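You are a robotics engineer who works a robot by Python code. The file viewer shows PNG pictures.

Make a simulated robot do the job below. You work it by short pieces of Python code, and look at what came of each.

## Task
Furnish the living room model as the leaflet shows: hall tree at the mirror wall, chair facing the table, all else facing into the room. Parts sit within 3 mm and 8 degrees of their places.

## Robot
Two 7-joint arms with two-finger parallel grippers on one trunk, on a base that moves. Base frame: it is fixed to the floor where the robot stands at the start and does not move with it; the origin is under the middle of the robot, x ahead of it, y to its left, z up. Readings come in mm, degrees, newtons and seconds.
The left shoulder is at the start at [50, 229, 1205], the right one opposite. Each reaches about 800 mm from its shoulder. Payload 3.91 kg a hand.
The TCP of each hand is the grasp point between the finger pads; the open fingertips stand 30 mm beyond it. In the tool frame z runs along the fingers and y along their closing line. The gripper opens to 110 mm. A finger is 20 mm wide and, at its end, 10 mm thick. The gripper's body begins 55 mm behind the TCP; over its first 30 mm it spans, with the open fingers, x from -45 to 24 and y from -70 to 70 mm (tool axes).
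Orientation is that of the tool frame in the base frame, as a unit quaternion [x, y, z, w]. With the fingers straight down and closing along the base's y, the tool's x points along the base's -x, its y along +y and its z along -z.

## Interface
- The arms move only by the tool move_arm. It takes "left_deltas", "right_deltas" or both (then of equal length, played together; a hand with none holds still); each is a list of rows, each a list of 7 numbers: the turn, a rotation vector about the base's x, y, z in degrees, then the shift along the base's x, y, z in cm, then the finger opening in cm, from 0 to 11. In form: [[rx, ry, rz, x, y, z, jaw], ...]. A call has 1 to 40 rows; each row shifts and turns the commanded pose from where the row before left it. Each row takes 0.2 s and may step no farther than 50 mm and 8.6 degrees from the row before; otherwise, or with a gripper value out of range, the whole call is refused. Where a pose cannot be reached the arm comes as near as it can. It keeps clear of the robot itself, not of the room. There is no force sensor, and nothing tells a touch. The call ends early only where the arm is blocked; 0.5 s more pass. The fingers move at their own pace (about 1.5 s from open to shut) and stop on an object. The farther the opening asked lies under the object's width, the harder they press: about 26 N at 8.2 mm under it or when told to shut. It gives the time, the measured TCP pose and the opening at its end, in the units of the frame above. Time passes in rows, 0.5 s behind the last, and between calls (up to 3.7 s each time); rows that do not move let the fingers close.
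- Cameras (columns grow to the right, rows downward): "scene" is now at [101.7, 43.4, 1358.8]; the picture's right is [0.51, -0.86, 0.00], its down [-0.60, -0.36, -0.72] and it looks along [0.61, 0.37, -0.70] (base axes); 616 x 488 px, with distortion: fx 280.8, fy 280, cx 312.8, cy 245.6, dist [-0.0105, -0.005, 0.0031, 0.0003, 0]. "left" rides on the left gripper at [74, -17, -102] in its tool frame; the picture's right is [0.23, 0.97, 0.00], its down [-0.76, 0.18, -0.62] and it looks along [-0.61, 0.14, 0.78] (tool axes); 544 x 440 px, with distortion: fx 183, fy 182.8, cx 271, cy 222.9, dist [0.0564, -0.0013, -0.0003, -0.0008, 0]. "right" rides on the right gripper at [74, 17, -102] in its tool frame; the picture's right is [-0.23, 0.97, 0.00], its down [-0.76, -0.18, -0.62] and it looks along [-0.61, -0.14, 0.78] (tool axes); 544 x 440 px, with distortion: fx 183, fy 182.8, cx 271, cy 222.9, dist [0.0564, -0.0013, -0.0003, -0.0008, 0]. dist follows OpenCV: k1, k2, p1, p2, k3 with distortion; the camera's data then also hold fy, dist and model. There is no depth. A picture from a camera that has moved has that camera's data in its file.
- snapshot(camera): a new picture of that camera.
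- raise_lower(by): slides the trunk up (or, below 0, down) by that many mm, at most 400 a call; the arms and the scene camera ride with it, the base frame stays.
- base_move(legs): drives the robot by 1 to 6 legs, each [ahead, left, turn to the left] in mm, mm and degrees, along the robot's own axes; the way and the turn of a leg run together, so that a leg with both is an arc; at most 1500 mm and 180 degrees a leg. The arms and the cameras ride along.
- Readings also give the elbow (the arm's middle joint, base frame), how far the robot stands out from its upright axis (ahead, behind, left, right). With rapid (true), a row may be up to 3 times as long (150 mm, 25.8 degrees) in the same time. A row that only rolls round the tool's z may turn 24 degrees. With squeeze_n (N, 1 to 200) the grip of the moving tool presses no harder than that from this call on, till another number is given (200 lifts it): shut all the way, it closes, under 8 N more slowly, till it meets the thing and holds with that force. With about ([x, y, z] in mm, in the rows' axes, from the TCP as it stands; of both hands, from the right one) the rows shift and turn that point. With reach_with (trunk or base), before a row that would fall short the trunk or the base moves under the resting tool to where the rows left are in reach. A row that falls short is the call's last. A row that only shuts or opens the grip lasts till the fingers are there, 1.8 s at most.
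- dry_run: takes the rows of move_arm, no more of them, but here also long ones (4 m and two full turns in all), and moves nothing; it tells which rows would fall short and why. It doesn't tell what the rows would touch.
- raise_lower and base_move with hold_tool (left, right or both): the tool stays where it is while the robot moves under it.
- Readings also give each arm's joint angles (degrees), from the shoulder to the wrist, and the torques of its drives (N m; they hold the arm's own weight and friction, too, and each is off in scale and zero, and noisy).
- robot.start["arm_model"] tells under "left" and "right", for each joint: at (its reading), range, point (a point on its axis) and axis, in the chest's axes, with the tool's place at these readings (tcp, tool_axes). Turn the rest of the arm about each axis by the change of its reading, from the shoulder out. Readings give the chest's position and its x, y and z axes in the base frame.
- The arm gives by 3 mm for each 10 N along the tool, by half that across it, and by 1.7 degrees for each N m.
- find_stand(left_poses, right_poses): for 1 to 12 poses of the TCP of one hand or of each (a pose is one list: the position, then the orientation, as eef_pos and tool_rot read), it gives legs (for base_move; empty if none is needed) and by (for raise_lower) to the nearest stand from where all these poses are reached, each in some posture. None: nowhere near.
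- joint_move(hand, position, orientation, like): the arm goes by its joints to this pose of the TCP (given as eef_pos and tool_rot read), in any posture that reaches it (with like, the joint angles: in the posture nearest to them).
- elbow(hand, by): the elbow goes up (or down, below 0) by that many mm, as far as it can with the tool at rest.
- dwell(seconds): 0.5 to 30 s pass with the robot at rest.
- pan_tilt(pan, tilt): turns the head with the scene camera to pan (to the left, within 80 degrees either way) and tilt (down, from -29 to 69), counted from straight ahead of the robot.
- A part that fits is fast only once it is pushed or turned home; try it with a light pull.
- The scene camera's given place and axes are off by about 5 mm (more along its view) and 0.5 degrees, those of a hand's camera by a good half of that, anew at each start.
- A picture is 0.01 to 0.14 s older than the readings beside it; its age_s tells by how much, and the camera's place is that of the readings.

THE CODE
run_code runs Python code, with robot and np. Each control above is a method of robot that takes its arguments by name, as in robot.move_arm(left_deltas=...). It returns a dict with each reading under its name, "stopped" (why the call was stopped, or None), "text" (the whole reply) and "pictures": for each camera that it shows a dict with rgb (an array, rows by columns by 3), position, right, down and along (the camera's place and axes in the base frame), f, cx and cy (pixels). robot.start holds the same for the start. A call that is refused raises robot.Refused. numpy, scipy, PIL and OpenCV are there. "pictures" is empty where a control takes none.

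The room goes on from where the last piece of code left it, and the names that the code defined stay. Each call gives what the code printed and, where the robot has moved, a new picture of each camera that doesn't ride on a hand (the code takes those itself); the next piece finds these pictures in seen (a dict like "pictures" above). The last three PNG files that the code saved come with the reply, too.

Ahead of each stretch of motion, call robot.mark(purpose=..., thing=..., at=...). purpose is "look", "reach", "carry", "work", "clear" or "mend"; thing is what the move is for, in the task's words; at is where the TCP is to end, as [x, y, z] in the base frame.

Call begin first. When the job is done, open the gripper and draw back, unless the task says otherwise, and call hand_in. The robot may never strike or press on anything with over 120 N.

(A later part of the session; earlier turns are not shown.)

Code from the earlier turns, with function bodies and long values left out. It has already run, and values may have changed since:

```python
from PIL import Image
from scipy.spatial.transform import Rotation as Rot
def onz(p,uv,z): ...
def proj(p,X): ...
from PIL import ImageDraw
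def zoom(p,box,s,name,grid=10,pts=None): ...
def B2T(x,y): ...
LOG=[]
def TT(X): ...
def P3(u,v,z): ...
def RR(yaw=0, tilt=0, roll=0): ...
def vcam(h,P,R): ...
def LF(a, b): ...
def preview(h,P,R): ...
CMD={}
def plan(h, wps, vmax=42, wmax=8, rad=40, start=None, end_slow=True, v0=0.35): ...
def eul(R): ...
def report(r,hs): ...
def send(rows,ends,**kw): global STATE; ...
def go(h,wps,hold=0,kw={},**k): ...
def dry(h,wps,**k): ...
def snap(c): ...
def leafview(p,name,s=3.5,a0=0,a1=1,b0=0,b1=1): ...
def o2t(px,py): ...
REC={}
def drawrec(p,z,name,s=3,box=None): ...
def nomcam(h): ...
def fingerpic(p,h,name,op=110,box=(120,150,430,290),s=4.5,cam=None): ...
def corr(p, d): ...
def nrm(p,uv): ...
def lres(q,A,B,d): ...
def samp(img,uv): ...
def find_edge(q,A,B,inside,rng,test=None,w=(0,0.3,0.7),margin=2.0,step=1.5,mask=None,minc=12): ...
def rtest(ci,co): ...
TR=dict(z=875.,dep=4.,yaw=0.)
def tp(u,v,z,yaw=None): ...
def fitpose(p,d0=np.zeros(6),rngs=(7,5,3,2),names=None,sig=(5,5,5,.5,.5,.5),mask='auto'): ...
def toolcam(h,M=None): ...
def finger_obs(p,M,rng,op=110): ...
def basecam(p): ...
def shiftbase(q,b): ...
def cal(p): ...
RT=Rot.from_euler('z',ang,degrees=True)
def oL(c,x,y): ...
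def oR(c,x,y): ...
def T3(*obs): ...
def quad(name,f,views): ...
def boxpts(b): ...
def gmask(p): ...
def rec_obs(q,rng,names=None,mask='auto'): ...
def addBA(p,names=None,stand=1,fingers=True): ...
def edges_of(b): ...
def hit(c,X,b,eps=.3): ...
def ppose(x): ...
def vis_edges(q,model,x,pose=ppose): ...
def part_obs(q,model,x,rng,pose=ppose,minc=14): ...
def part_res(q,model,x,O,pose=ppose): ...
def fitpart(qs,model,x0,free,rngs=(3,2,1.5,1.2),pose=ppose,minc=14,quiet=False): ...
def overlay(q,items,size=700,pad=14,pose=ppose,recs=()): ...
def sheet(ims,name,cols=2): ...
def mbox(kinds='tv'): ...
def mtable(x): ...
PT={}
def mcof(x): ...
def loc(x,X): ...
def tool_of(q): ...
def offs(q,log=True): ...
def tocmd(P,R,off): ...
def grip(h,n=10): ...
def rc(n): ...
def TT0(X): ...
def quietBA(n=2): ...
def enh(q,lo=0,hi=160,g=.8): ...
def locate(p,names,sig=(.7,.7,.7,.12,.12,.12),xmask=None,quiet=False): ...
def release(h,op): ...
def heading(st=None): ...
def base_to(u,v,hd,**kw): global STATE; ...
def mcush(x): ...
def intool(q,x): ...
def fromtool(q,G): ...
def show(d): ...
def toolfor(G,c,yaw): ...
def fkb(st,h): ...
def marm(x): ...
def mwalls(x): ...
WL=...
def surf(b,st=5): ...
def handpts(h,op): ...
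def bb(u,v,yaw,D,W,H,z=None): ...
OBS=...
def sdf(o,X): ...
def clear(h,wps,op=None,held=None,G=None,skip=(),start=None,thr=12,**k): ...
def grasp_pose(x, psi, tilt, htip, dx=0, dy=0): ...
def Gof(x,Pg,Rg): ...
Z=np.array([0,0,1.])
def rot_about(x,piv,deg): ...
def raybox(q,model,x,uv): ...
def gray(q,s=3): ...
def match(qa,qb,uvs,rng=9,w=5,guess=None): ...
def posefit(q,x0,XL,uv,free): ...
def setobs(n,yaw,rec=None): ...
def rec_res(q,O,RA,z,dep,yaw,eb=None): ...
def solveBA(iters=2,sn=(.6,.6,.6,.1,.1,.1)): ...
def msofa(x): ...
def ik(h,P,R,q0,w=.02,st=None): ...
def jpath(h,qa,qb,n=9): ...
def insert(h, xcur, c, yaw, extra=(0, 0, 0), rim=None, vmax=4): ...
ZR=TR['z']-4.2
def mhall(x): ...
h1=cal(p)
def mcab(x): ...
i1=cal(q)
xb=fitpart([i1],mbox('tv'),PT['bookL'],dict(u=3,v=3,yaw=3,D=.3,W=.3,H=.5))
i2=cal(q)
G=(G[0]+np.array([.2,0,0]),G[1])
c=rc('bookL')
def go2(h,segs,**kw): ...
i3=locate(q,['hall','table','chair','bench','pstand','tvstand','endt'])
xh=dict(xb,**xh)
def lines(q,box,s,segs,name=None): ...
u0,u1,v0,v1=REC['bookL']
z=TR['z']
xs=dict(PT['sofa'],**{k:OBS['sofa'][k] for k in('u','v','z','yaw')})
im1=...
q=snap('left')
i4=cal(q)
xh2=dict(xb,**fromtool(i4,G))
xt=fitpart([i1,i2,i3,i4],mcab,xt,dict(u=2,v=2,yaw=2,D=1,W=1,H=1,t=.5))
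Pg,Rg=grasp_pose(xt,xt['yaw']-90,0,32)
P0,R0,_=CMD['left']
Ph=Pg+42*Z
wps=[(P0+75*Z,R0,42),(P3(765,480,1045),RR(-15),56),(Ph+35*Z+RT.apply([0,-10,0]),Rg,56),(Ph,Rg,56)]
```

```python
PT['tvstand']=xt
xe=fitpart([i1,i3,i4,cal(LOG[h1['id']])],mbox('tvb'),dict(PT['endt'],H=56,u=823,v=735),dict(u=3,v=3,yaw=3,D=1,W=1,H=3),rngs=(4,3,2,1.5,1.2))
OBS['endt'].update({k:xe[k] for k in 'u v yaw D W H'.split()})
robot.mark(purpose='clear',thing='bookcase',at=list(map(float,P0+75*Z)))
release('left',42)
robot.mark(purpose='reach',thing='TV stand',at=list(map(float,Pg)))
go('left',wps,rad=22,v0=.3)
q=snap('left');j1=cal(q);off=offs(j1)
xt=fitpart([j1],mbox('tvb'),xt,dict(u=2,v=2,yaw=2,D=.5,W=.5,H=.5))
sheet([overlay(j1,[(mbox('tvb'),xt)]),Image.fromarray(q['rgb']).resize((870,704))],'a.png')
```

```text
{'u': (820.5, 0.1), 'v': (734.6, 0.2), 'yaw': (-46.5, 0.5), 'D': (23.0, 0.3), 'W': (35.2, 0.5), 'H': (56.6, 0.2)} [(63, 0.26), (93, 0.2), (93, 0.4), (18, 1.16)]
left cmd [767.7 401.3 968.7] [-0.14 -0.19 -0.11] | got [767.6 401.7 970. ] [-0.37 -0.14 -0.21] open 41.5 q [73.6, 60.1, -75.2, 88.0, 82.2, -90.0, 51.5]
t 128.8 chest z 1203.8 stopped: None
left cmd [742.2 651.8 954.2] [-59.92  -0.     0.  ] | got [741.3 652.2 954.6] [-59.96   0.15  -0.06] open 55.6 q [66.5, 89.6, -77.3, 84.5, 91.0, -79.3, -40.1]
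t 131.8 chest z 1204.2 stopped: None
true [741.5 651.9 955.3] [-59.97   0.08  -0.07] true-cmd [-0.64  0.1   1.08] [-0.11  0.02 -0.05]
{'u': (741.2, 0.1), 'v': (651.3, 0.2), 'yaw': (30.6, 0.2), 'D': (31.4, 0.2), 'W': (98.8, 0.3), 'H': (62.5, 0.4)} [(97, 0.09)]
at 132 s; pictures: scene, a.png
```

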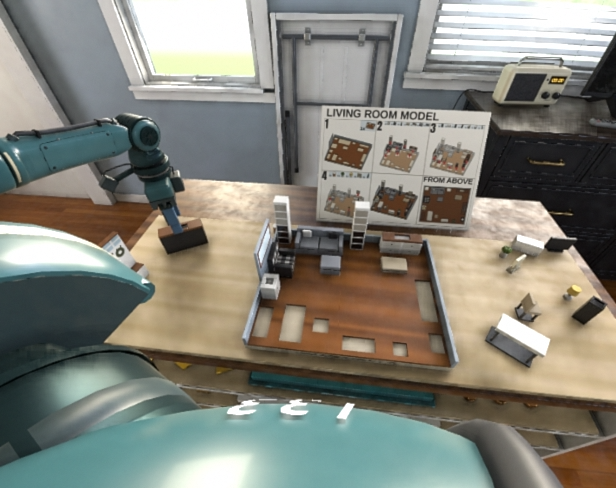

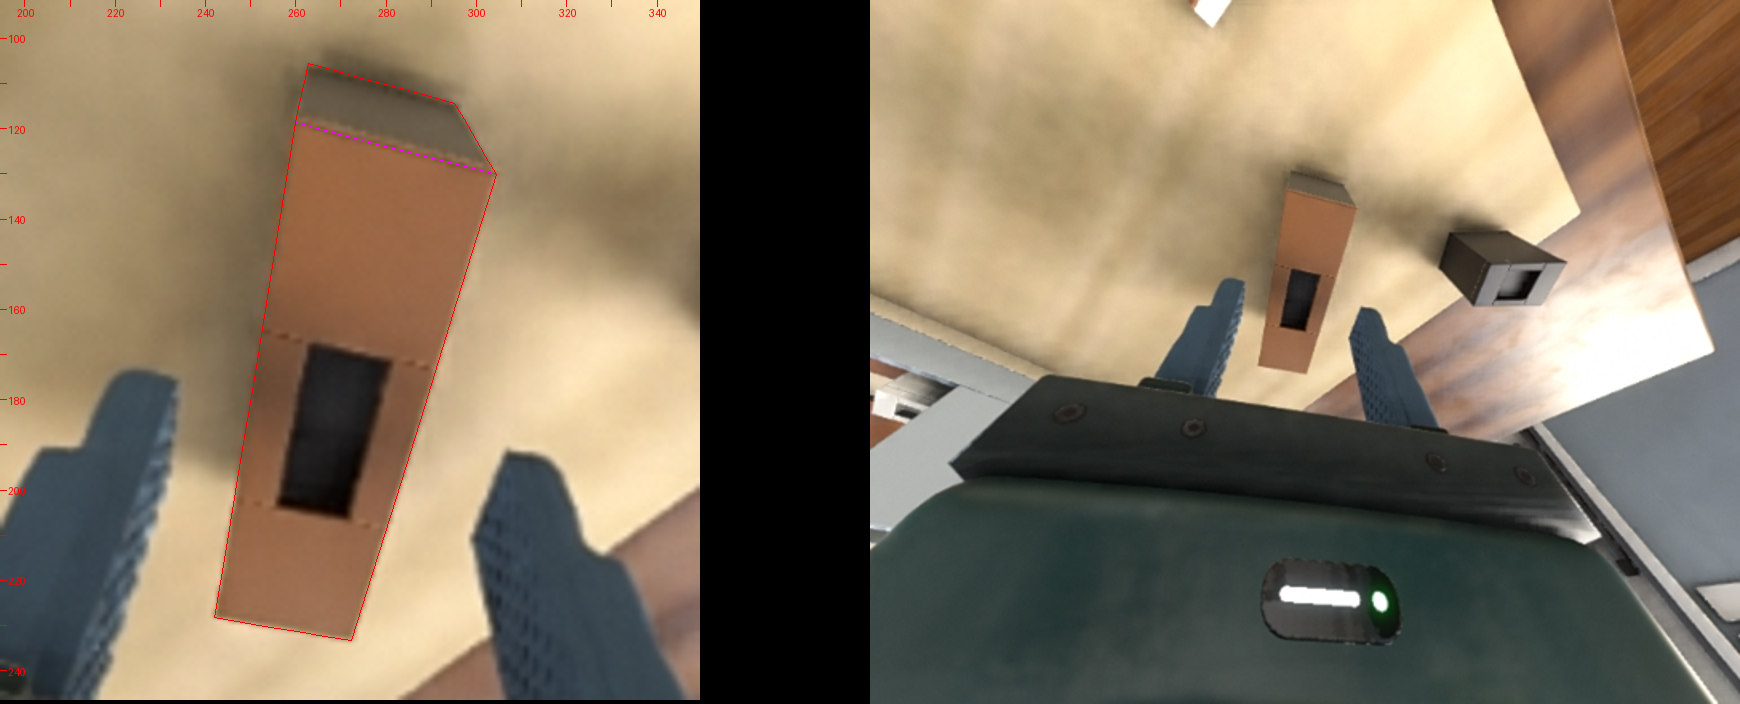

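```python
PT['tvstand']=xt;OBS['tvstand'].update({k:xt[k] for k in 'u v yaw D W H'.split()})
Pg,Rg=grasp_pose(xt,xt['yaw']-90,0,31)
Pc,Rc=tocmd(Pg,Rg,off)
robot.mark(purpose='reach',thing='TV stand',at=list(map(float,Pg)))
go('left',[(Pc,Rc,44)],vmax=22)
grip('left',26)
q=snap('left');j2=cal(q);off2=offs(j2)
xg=fitpart([j2],mbox('tvb'),xt,dict(u=1,v=1,yaw=1,ry=.3,rx=.3,D=.5,W=.3,H=.3),minc=10)
G=intool(j2,xg);print(G[0].round(2),intool(j2,xt)[0].round(2))
sheet([overlay(j2,[(mbox('tvb'),xg)]),Image.fromarray(q['rgb']).resize((870,704))],'a.png')
```

```text
left cmd [741.9 651.2 910.1] [-59.4   -0.08   0.07] | got [742.2 651.  910.2] [-59.49  -0.     0.  ] open 43.3 q [62.1, 87.4, -80.1, 82.2, 91.4, -72.1, -39.9]
t 133.0 chest z 1204.2 stopped: None
left cmd [741.9 651.2 910.1] [-59.4   -0.08   0.07] | got [742.1 650.9 910.4] [-59.49  -0.     0.  ] open 31.6 q [62.1, 87.4, -80.1, 82.2, 91.4, -72.1, -39.9]
t 133.8 chest z 1204.2 stopped: None
true [741.9 650.1 910.6] [-59.52  -0.    -0.07] true-cmd [ 0.04 -1.17  0.43] [-0.14  0.08 -0.12]
{'u': (741.8, 0.3), 'v': (650.7, 0.2), 'yaw': (30.7, 0.3), 'ry': (0.0, 0.2), 'rx': (-0.1, 0.2), 'D': (31.3, 0.2), 'W': (98.7, 0.3), 'H': (62.4, 0.3)} [(64, 0.14)]
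[ 0.55  0.28 60.35] [ 1.44  0.12 60.35]
at 134 s; pictures: scene, a.png
```

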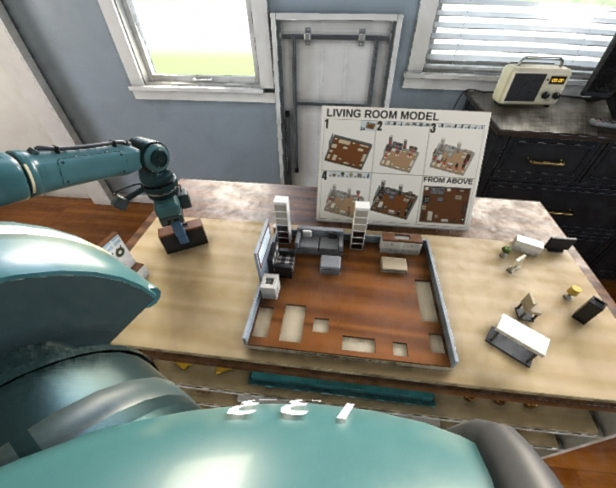

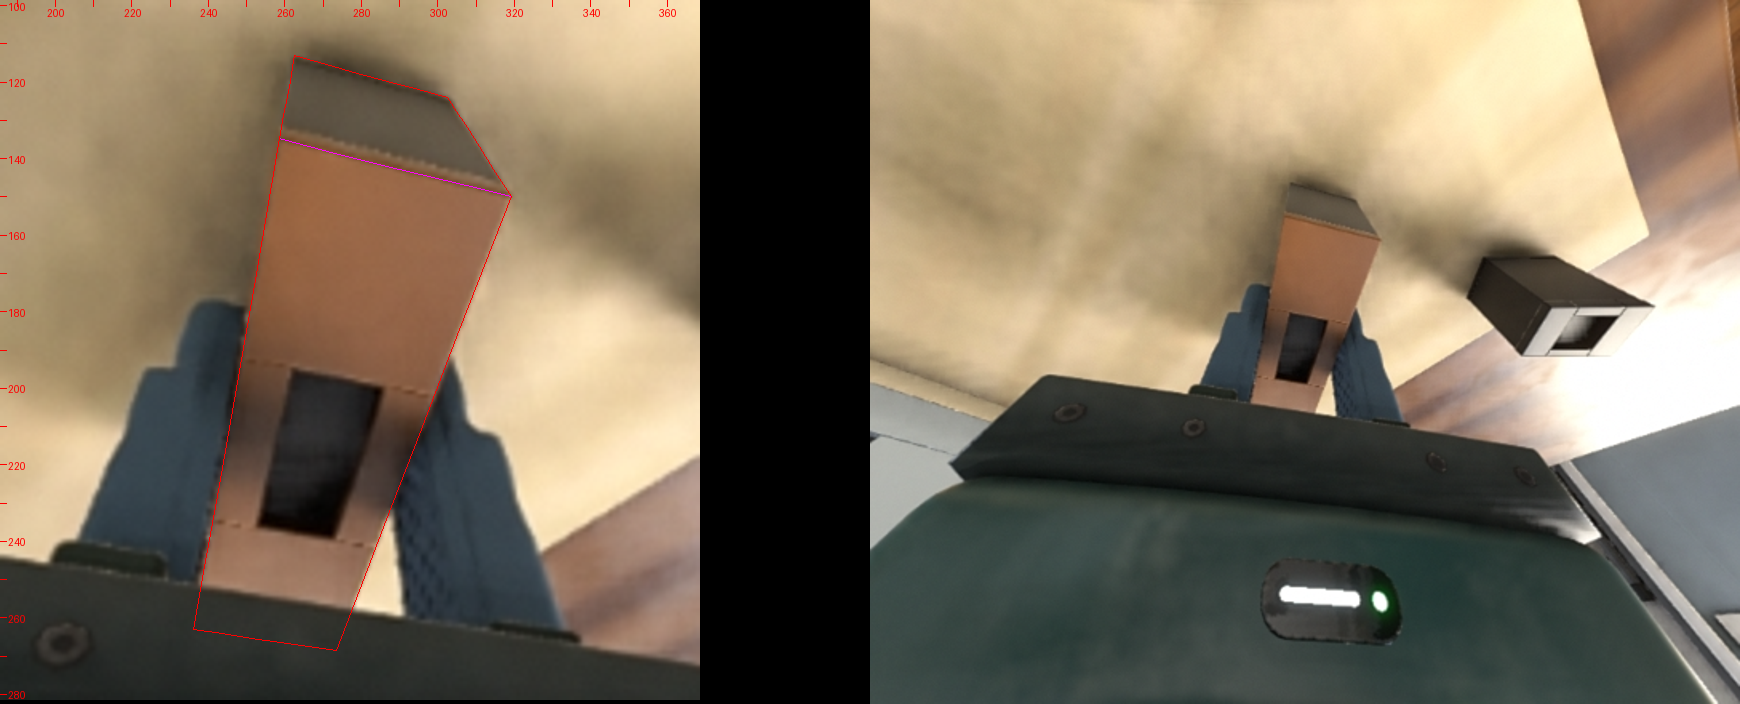

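```python
def slotfit(q,x,sd,sw,minc=14,rng=2.5):
    # rim of a slot in the top face: returns local coords of its 4 sides
    P,R=ppose(x);H=x['H'];out={}
    C=np.array([[-sd/2,-sw/2],[sd/2,-sw/2],[sd/2,sw/2],[-sd/2,sw/2]])
    for i,(nm,ax) in enumerate([('y-',1),('x+',0),('y+',1),('x-',0)]):
        A=P+R.apply([*C[i],H]);B=P+R.apply([*C[(i+1)%4],H])
        pts=find_edge(q,A,B,P+R.apply([0,0,H]),rng,w=None,margin=1.5,mask=gmask(q),minc=minc)
        if len(pts):
            L=loc(x,onz(q,np.array(pts)[:,:2],x['z']+H));out[nm]=(round(float(np.median(L[:,ax])),2),len(L))
    print(out);return out
slotfit(j1,xt,15,37);slotfit(j2,xg,15,37)
c=rc('tvstand');offL=(RT.apply([0,-.7,1.2]),Rot.identity())
Pt,Rt=toolfor(G,[c[0],c[1]+1.5,TR['z']+6.5],90);Pt,Rt=tocmd(Pt,Rt,offL);print(TT(Pt),eul(Rt))
P0,R0,_=CMD['left']
wps=[(P0+60*Z,R0,0),(P3(690,520,1062),RR(-42),0),(P3(650,380,1068),RR(-25),0),(P3(627,130,1000),Rt,0),(Pt+36*Z+RT.apply([0,4,0]),Rt,0),(Pt+26*Z+RT.apply([0,1.5,0]),Rt,0)]
clear('left',wps+[(Pt,Rt,0)],op=32,held='tvstand',G=G,thr=30,rad=35,v0=.15)
dry('left',wps+[(Pt,Rt,0)],rad=35)
```

```text
{'y-': (-17.4, 9), 'x+': (7.6, 25), 'y+': (17.4, 11), 'x-': (-7.4, 25)}
{'y-': (-17.2, 12), 'x+': (7.55, 18), 'y+': (17.55, 14), 'x-': (-7.7, 25)}
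[627.3  80.5 934.1] [-0.21 -0.08 -0.05]
20 rows; near: {('cam', 'hall'): (21.8, 1), ('held', 'mat'): (1.6, 1), ('held', 'wallR'): (7.2, 20), ('held', 'coffee'): (20.8, 20), ('held', 'floor'): (5.3, 20), ('finger', 'wallR'): (15.2, 20)}
20 every row is in reach
at 134 s; pictures: scene
```

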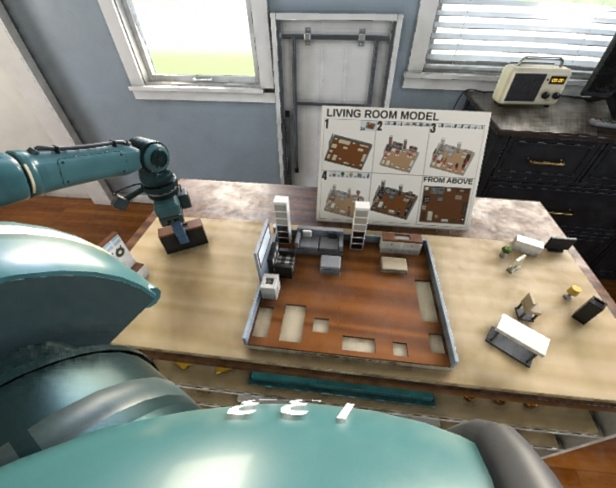

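```python
robot.mark(purpose='carry',thing='TV stand',at=list(map(float,Pt-10*Z)))
go2('left',[(wps,dict(rad=35,v0=.15)),([(Pt,Rt,0)],dict(vmax=14,v0=.7))])
q=snap('left');j3=locate(q,['hall','table','chair','bench','pstand','endt']);offs(j3);offs(cal(q))
print(match(j2,j3,[(262,195),(285,200),(273,238),(254,236),(285,141)],rng=4,w=4).round(2))
xh=dict(xg,**fromtool(j3,G));show(xh)
s=snap('scene')
sheet([overlay(j3,[(mbox('tvb'),xh)],recs=['tvstand']),Image.fromarray(q['rgb']).resize((870,704)),zoom(s,(385,240,465,340),7,'/tmp/t.jpg')],'a.png')
```

```text
left cmd [627.3  80.5 934.1] [-0.21 -0.08 -0.05] | got [626.7  79.3 934.4] [-0.26  0.11 -0.01] open 31.6 q [74.6, 12.5, -82.7, 76.3, 74.3, -90.1, 87.7]
t 138.9 chest z 1209.1 stopped: None
loc [ 0.54  0.38  0.55  0.06 -0.27  0.02] 115 0.26
true [627.3  79.5 934.7] [-0.41  0.1  -0.2 ] true-cmd [-0.06 -0.99  0.65] [-0.16 -0.18 -0.2 ]
true [626.7  79.4 935. ] [-0.23  0.11  0.01] true-cmd [-0.59 -1.06  0.91] [ 0.05 -0.19 -0.02]
[[-0.33  0.    0.99]
 [-1.33 -0.33  0.95]
 [-0.67  0.    0.99]
 [-0.33  0.    0.99]
 [-1.33  0.    0.96]]
{'u': 626.82, 'v': 79.57, 'z': 874.37, 'yaw': 89.8, 'D': 31.25, 'W': 98.72, 'H': 62.38, 't': 1.33, 'ry': 0.15, 'rx': -0.18}
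at 139 s; pictures: scene, a.png
```

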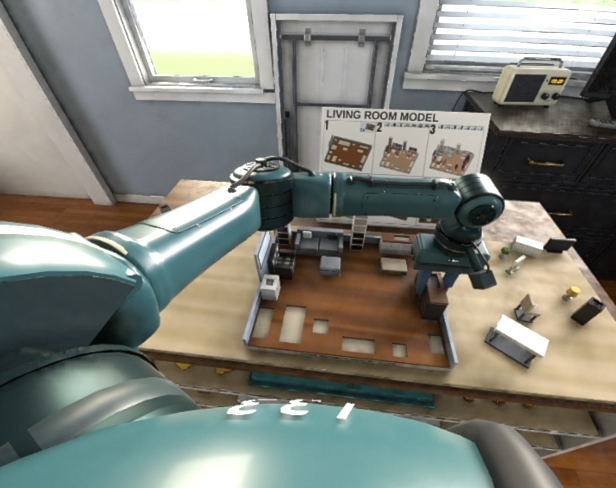

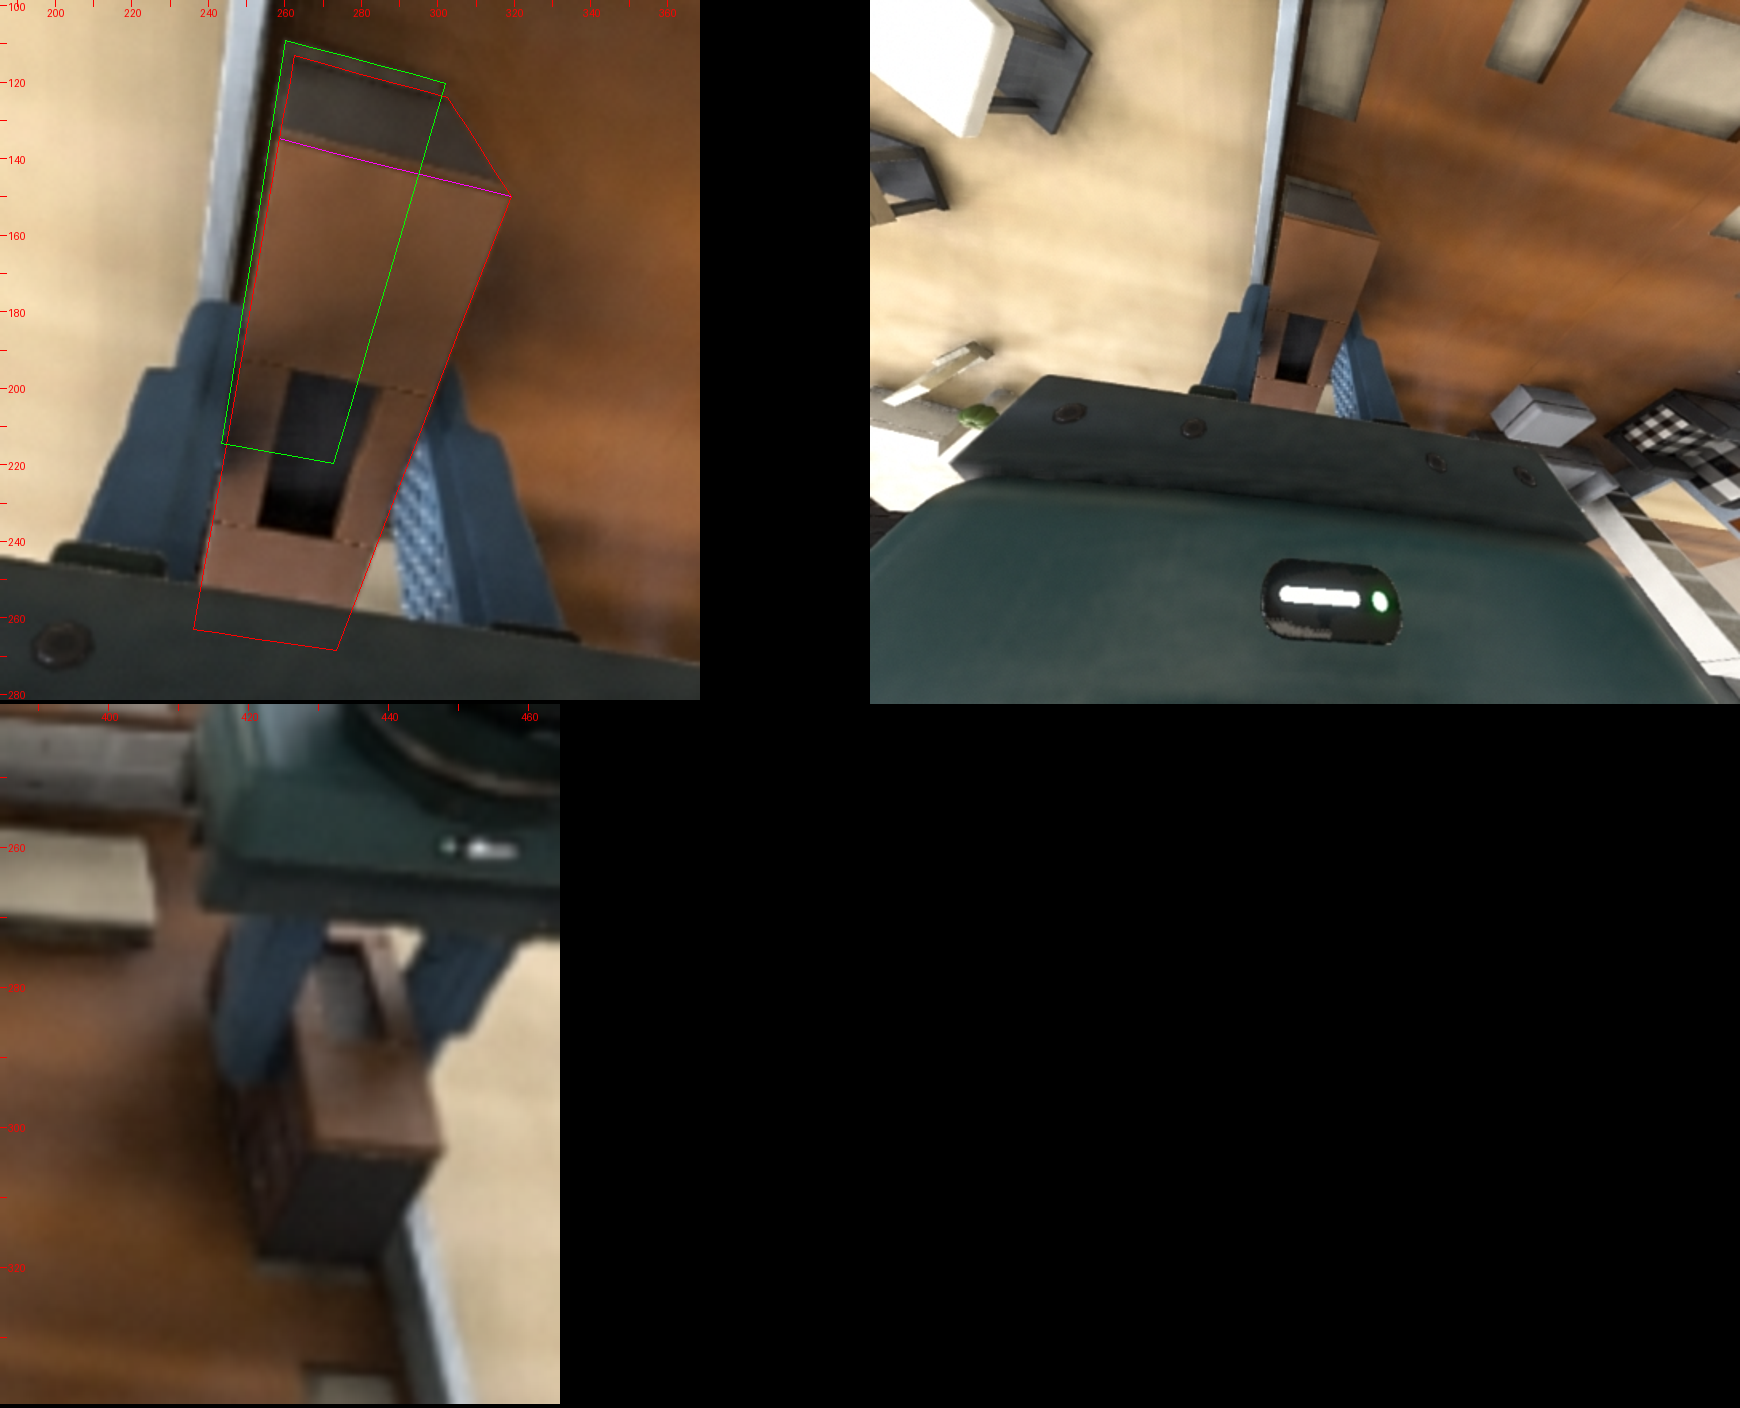

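```python
insert('left',xh,[c[0],c[1],ZR],90,extra=(0,.1,-.5),vmax=4)
q=snap('left');j4=locate(q,['hall','table','chair','bench','pstand','endt']);offs(j4)
print(match(j3,j4,[(262,195),(285,200),(273,238),(254,236),(285,141)],rng=4,w=4).round(2))
xh2=dict(xg,**fromtool(j4,G));show(xh2)
sheet([overlay(j4,[(mbox('tvb'),xh2)],recs=['tvstand']),zoom(enh(j4,0,130,.7),(235,85,335,185),7,'/tmp/t.jpg')],'a.png')
```

```text
move [ -0.13  -0.95 -10.65] yaw 0.2
left cmd [627.2  79.5 923.4] [-0.   -0.08 -0.05] | got [626.   79.3 924.2] [ 0.1   0.1  -0.13] open 31.6 q [73.6, 12.3, -83.0, 75.6, 73.6, -89.0, 87.5]
t 140.2 chest z 1209.1 stopped: None
loc [ 0.5   0.59  0.42 -0.04  0.07  0.02] 92 0.21
true [627.   79.  924.9] [ 0.    0.08 -0.11] true-cmd [-0.16 -0.53  1.44] [-0.06 -0.16  0.01]
[[0.   0.   0.99]
 [0.   0.   0.99]
 [0.   0.   1.  ]
 [0.   0.   1.  ]
 [3.67 1.   0.97]]
{'u': 626.56, 'v': 79.17, 'z': 864.51, 'yaw': 90.21, 'D': 31.25, 'W': 98.72, 'H': 62.38, 't': 1.33, 'ry': 0.06, 'rx': -0.16}
at 140 s; pictures: scene, a.png
```

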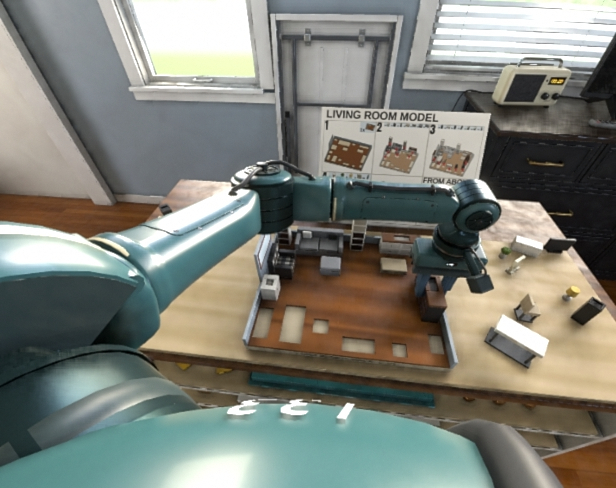

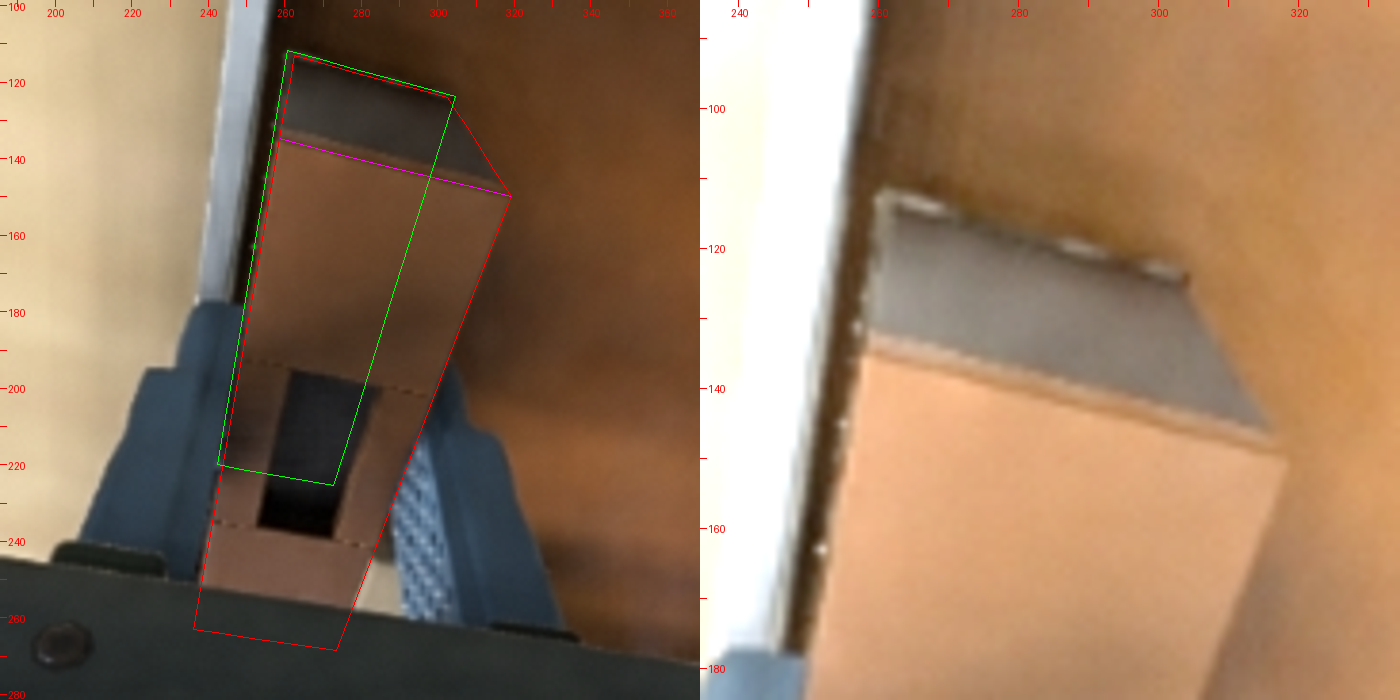

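```python
setobs('tvstand',90)
xe=fitpart([j1,j2,i3],mbox('tvb'),xe,dict(u=2,v=2,yaw=2,D=.5,W=.5,H=1))
PT['endt']=xe;OBS['endt'].update({k:xe[k] for k in 'u v yaw D W H'.split()})
slotfit(j2,xe,15,15);slotfit(j1,xe,15,15)
sheet([overlay(enh(k,0,220,.7),[(mbox('tvb'),xe)],size=560) for k in(j1,j2)],'a.png',cols=3)
P0,R0,_=CMD['left']
for tilt in(0,-10):
    Pg,Rg=grasp_pose(xe,xe['yaw']-90,tilt,32);print(TT(Pg),eul(Rg))
    Ph=Pg+38*Z
    wps=[(P0+55*Z,R0,44),(P3(640,200,1025),RR(-20,0),50),(P3(670,430,1045),RR(-70,tilt/2),50),(P3(790,690,985),RR(-128,tilt),50),(Ph,Rg,50)]
    clear('left',wps,start=[P0,R0,44],thr=30,rad=35)
    dry('left',wps+[(Pg,Rg,40)],rad=35)
```

```text
{'u': (821.3, 0.1), 'v': (734.1, 0.1), 'yaw': (-46.1, 0.4), 'D': (23.6, 0.2), 'W': (34.9, 0.2), 'H': (56.8, 0.2)} [(120, 0.18), (114, 0.75), (91, 0.43)]
{'y-': (-9.3, 13), 'x+': (8.7, 15), 'y+': (7.4, 15), 'x-': (-7.9, 16)}
{'y-': (-8.7, 8), 'x+': (8.0, 11), 'y+': (7.9, 11), 'x-': (-8.6, 11)}
[821.3 734.1 912.2] [-136.06   -0.      0.  ]
22 rows; near: {('finger', 'floor'): (29.8, 1), ('finger', 'wallR'): (9.3, 1), ('finger', 'tvstand'): (3.7, 2), ('finger', 'endt'): (18.6, 22)}
23 every row is in reach
[817.6 730.5 911.8] [-136.06  -10.      0.  ]
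22 rows; near: {('finger', 'floor'): (29.8, 1), ('finger', 'wallR'): (9.3, 1), ('finger', 'tvstand'): (3.7, 2), ('finger', 'endt'): (17.5, 22)}
23 every row is in reach
at 140 s; pictures: scene, a.png
```

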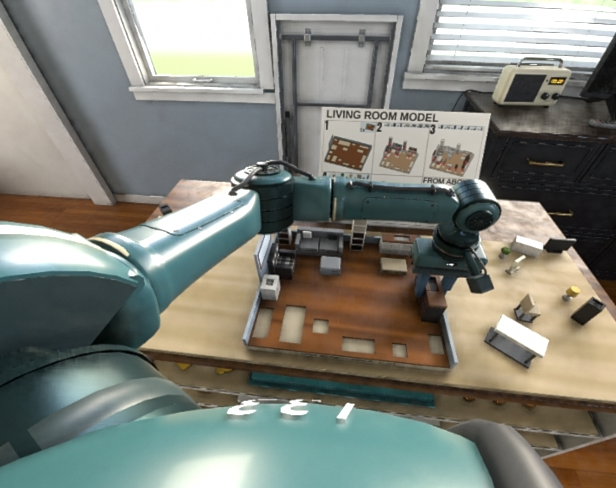

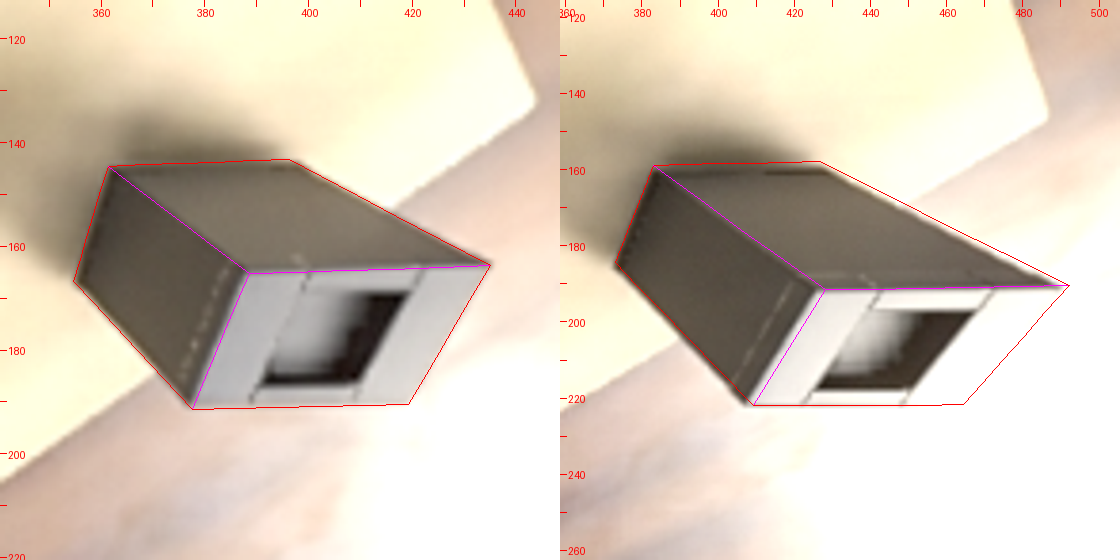

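```python
tilt=-8
Pg,Rg=grasp_pose(xe,xe['yaw']-90,tilt,32);Ph=Pg+38*Z
wps=[(P0+72*Z,R0,44),(P3(640,200,1030),RR(-20,0),50),(P3(670,430,1045),RR(-70,tilt/2),50),(P3(795,700,985),RR(-130,tilt),50),(Ph,Rg,50)]
clear('left',wps,start=[P0,R0,44],thr=30,rad=28,v0=.3)
robot.mark(purpose='clear',thing='TV stand',at=list(map(float,P0+72*Z)))
release('left',44)
robot.mark(purpose='reach',thing='end table',at=list(map(float,Pg)))
go('left',wps,rad=28,v0=.3)
q=snap('left');k1=cal(q);off=offs(k1)
xe=fitpart([k1],mbox('tvb'),xe,dict(u=2,v=2,yaw=2,D=.4,W=.4,H=.4))
sheet([overlay(k1,[(mbox('tvb'),xe)]),Image.fromarray(q['rgb']).resize((870,704))],'a.png')
```

```text
22 rows; near: {('finger', 'floor'): (29.2, 1), ('finger', 'wallR'): (8.7, 1), ('finger', 'tvstand'): (5.3, 2), ('finger', 'endt'): (17.7, 22)}
left cmd [627.2  79.5 923.4] [-0.   -0.08 -0.05] | got [626.   79.2 924.1] [-0.01 -0.02 -0.11] open 44.0 q [73.6, 12.2, -83.0, 75.4, 73.6, -89.1, 87.4]
t 140.8 chest z 1209.1 stopped: None
left cmd [818.3 731.2 949.9] [-136.06   -8.      0.  ] | got [818.2 731.6 950.7] [-136.11   -7.61   -0.17] open 49.7 q [69.4, 78.6, -77.7, 55.4, 85.6, -75.9, -133.6]
t 145.7 chest z 1209.3 stopped: None
true [818.3 731.  951. ] [-1.3617e+02 -7.5600e+00 -1.3000e-01] true-cmd [ 0.03 -0.18  1.11] [-0.21  0.4  -0.1 ]
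{'u': (822.1, 0.1), 'v': (733.1, 0.2), 'yaw': (-46.3, 0.5), 'D': (23.5, 0.2), 'W': (35.2, 0.2), 'H': (56.9, 0.4)} [(92, 0.1)]
at 146 s; pictures: scene, a.png
```

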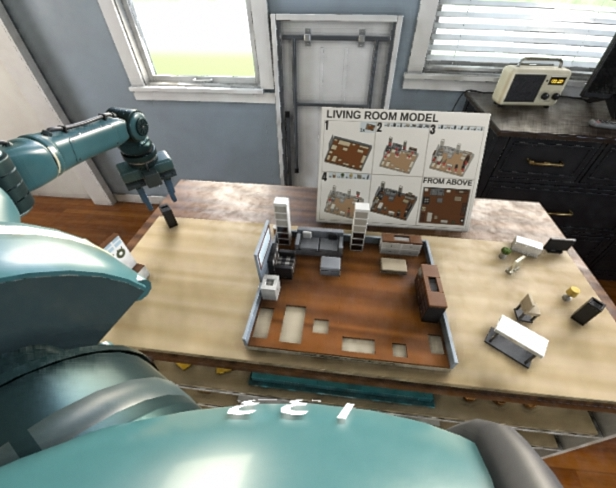

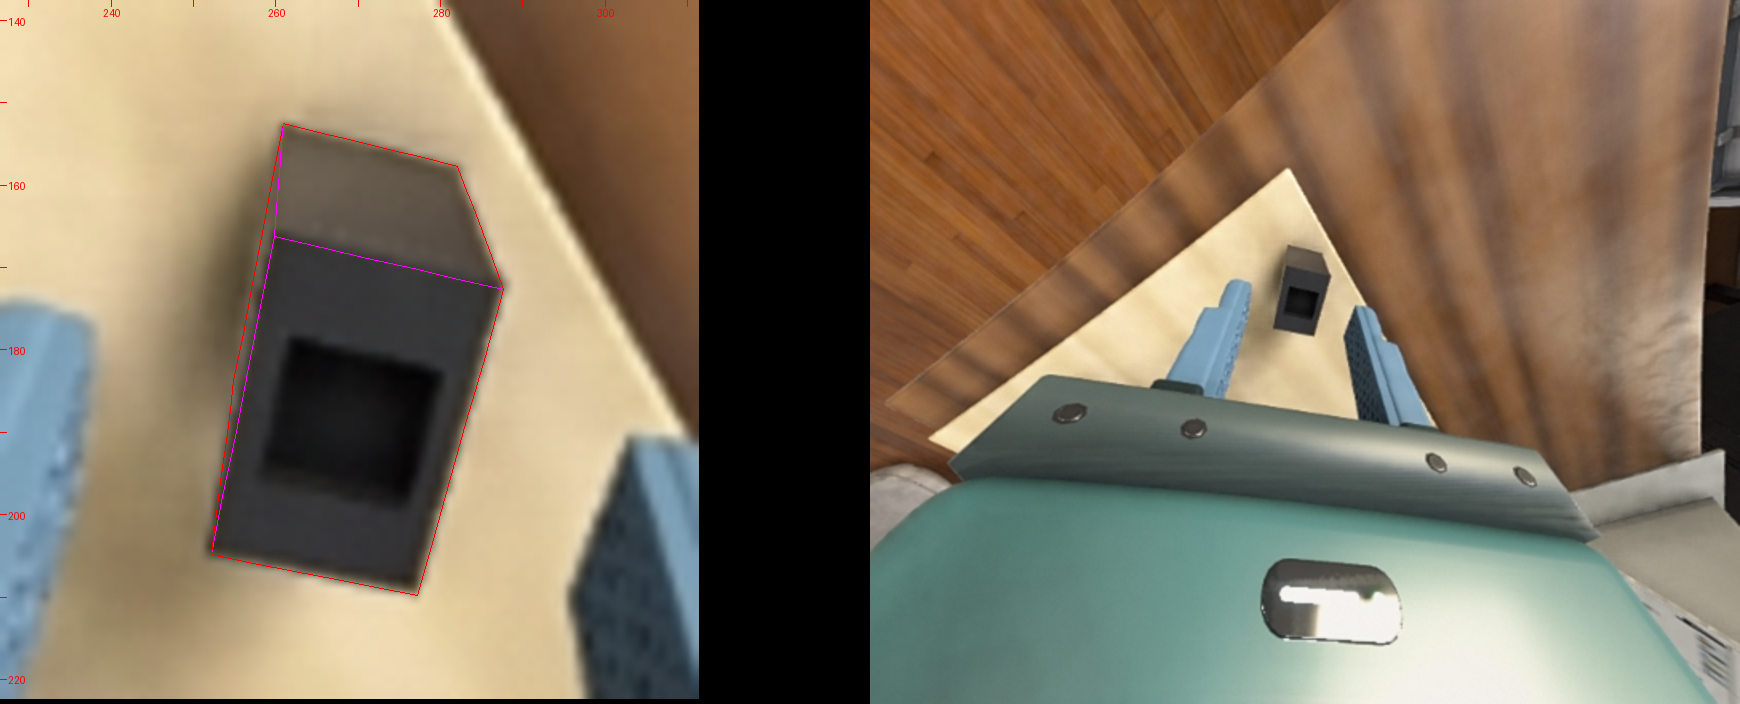

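```python
PT['endt']=xe;OBS['endt'].update({k:xe[k] for k in 'u v yaw D W H'.split()})
Pg,Rg=grasp_pose(xe,xe['yaw']-90,tilt,31.5)
Pc,Rc=tocmd(Pg,Rg,off)
robot.mark(purpose='reach',thing='end table',at=list(map(float,Pg)))
go('left',[(Pc,Rc,36)],vmax=20)
grip('left',22)
q=snap('left');k2=cal(q);off2=offs(k2)
xg=fitpart([k2],mbox('tvb'),xe,dict(u=1,v=1,yaw=1,ry=.3,rx=.3,D=.3,W=.3,H=.3),minc=10)
G=intool(k2,xg);print(G[0].round(2),intool(k2,xe)[0].round(2));slotfit(k2,xg,16.6,16.6,minc=8)
sheet([overlay(k2,[(mbox('tvb'),xg)]),Image.fromarray(q['rgb']).resize((870,704))],'a.png')
c=rc('endt');offL=(RT.apply([-.2,-.8,1.0]),Rot.identity())
Pt,Rt=toolfor(G,[c[0],c[1]+1.5,TR['z']+6.5],90);Pt,Rt=tocmd(Pt,Rt,offL);print(TT(Pt),eul(Rt))
P0,R0,_=CMD['left']
wps=[(P0+55*Z,R0,0),(P3(705,540,1060),RR(-100,tilt),0),(P3(615,380,1066),RR(-65,tilt),0),(P3(536,125,1000),RR(-5,tilt),0),(Pt+36*Z+RT.apply([0,4,0]),Rt,0),(Pt+26*Z+RT.apply([0,1.5,0]),Rt,0)]
clear('left',wps+[(Pt,Rt,0)],op=24,held='endt',G=G,thr=30,rad=35,v0=.15)
dry('left',wps+[(Pt,Rt,0)],rad=35)
```

```text
left cmd [819.1 730.4 910.3] [-1.3618e+02 -8.4400e+00  1.3000e-01] | got [818.5 729.2 911.2] [-136.18   -7.9     0.25] open 35.7 q [64.1, 76.8, -78.6, 53.6, 87.8, -69.7, -133.6]
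t 147.0 chest z 1209.3 stopped: None
left cmd [819.1 730.4 910.3] [-1.3618e+02 -8.4400e+00  1.3000e-01] | got [818.4 729.1 911. ] [-136.21   -8.28   -0.19] open 23.3 q [64.2, 76.8, -78.7, 53.9, 87.3, -69.7, -133.1]
t 147.8 chest z 1209.3 stopped: None
true [817.8 728.9 910.9] [-136.21   -8.24   -0.18] true-cmd [-1.28 -1.47  0.61] [0.08 0.35 0.01]
{'u': (822.1, 0.2), 'v': (732.7, 0.2), 'yaw': (-46.2, 0.7), 'ry': (0.1, 0.3), 'rx': (0.0, 0.3), 'D': (23.6, 0.2), 'W': (35.3, 0.2), 'H': (57.0, 0.3)} [(56, 0.09)]
[-2.99  0.41 60.9 ] [-2.74  0.17 60.94]
{'y-': (-7.8, 7), 'y+': (8.15, 12), 'x-': (-8.2, 11)}
[538.7  76.1 934.6] [ 0.02 -8.23 -0.11]
24 rows; near: {('held', 'mat'): (1.4, 1), ('held', 'mirror'): (29.2, 13), ('held', 'tvstand'): (26.7, 23), ('held', 'wallR'): (6.9, 24), ('held', 'floor'): (5.5, 24), ('finger', 'wallR'): (14.6, 24), ('finger', 'tvstand'): (28.4, 24)}
24 every row is in reach
at 148 s; pictures: scene, a.png
```

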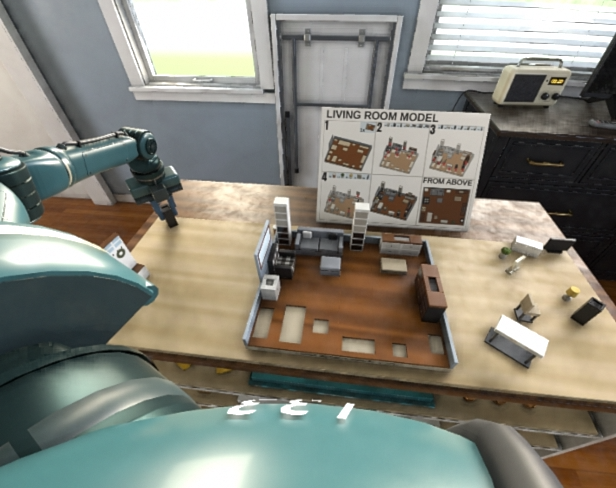

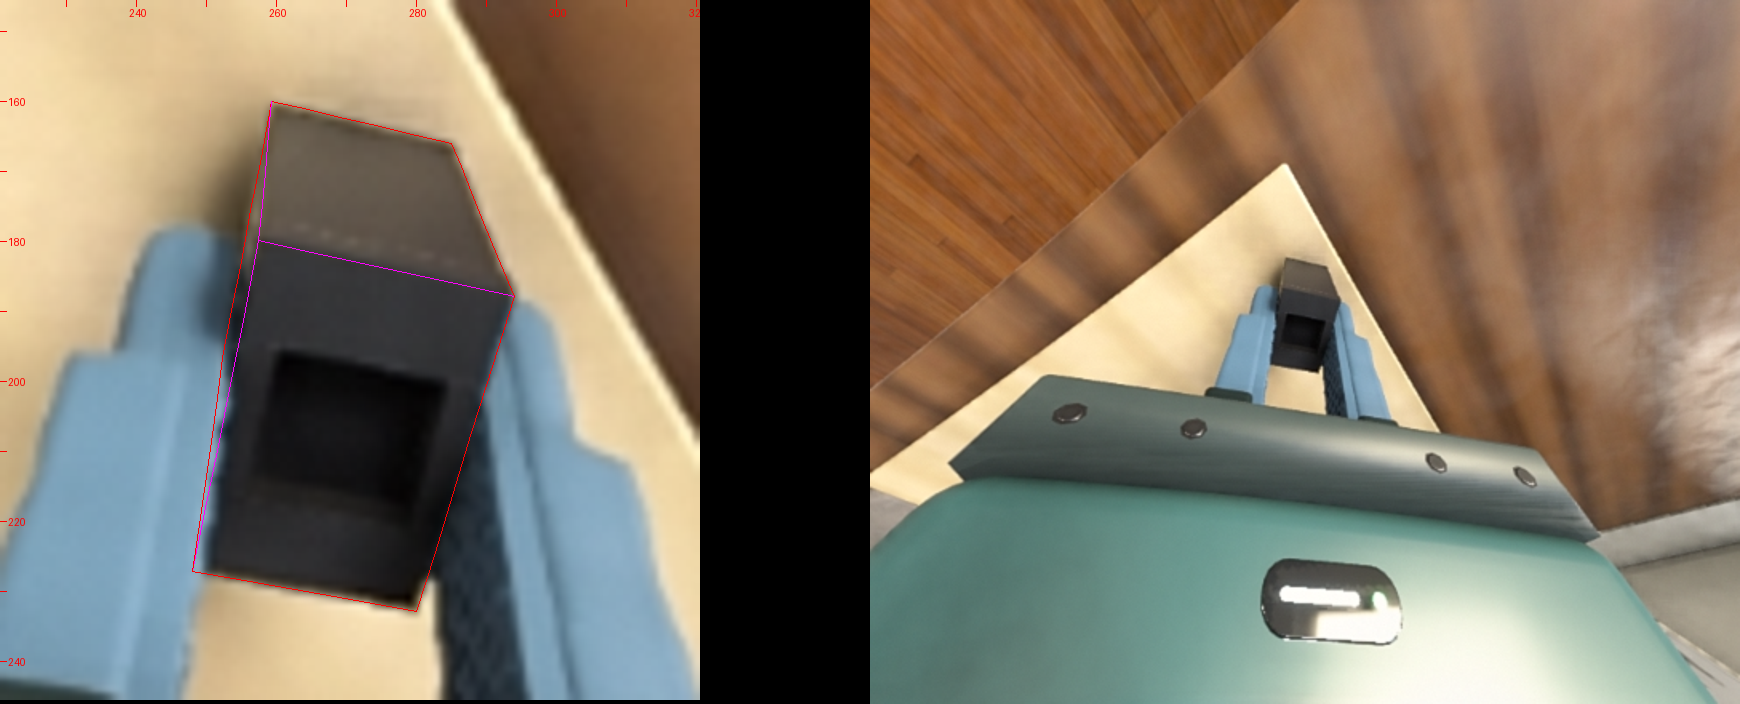

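```python
robot.mark(purpose='carry',thing='end table',at=list(map(float,Pt-10*Z)))
go2('left',[(wps,dict(rad=35,v0=.15)),([(Pt,Rt,0)],dict(vmax=14,v0=.7))])
q=snap('left');k3=locate(q,['hall','table','chair','bench','pstand']);offs(k3);offs(cal(q))
print(match(k2,k3,[(260,196),(284,200),(270,183)],rng=4,w=4).round(2))
xh=dict(xg,**fromtool(k3,G));show(xh)
s=snap('scene')
sheet([overlay(enh(k3,0,200,.7),[(mbox('tvb'),xh)],recs=['endt']),Image.fromarray(q['rgb']).resize((870,704)),zoom(enh(s,0,200,.7),(400,280,480,380),7,'/tmp/t.jpg')],'a.png')
```

```text
left cmd [538.7  76.1 934.6] [ 0.02 -8.23 -0.11] | got [538.   77.  933.7] [ 0.   -8.12 -0.19] open 23.3 q [74.4, 11.9, -85.6, 86.6, 82.7, -88.6, 99.1]
t 153.7 chest z 1209.3 stopped: None
loc [ 0.3  -0.13  1.47  0.03 -0.1   0.11] 282 0.1
true [539.   77.  933.3] [-0.19 -8.14 -0.28] true-cmd [ 0.29  0.88 -1.33] [-0.17 -0.09 -0.19]
true [538.5  76.7 934.6] [-0.04 -8.11 -0.24] true-cmd [-0.24  0.63  0.03] [-0.14 -0.12 -0.04]
[[ 0.    0.    0.88]
 [-1.33 -0.67  0.91]
 [ 2.    0.33  0.96]]
{'u': 533.34, 'v': 77.11, 'z': 872.58, 'yaw': 89.81, 'D': 23.64, 'W': 35.28, 'H': 56.98, 'ry': 0.17, 'rx': -0.09}
at 154 s; pictures: scene, a.png
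```

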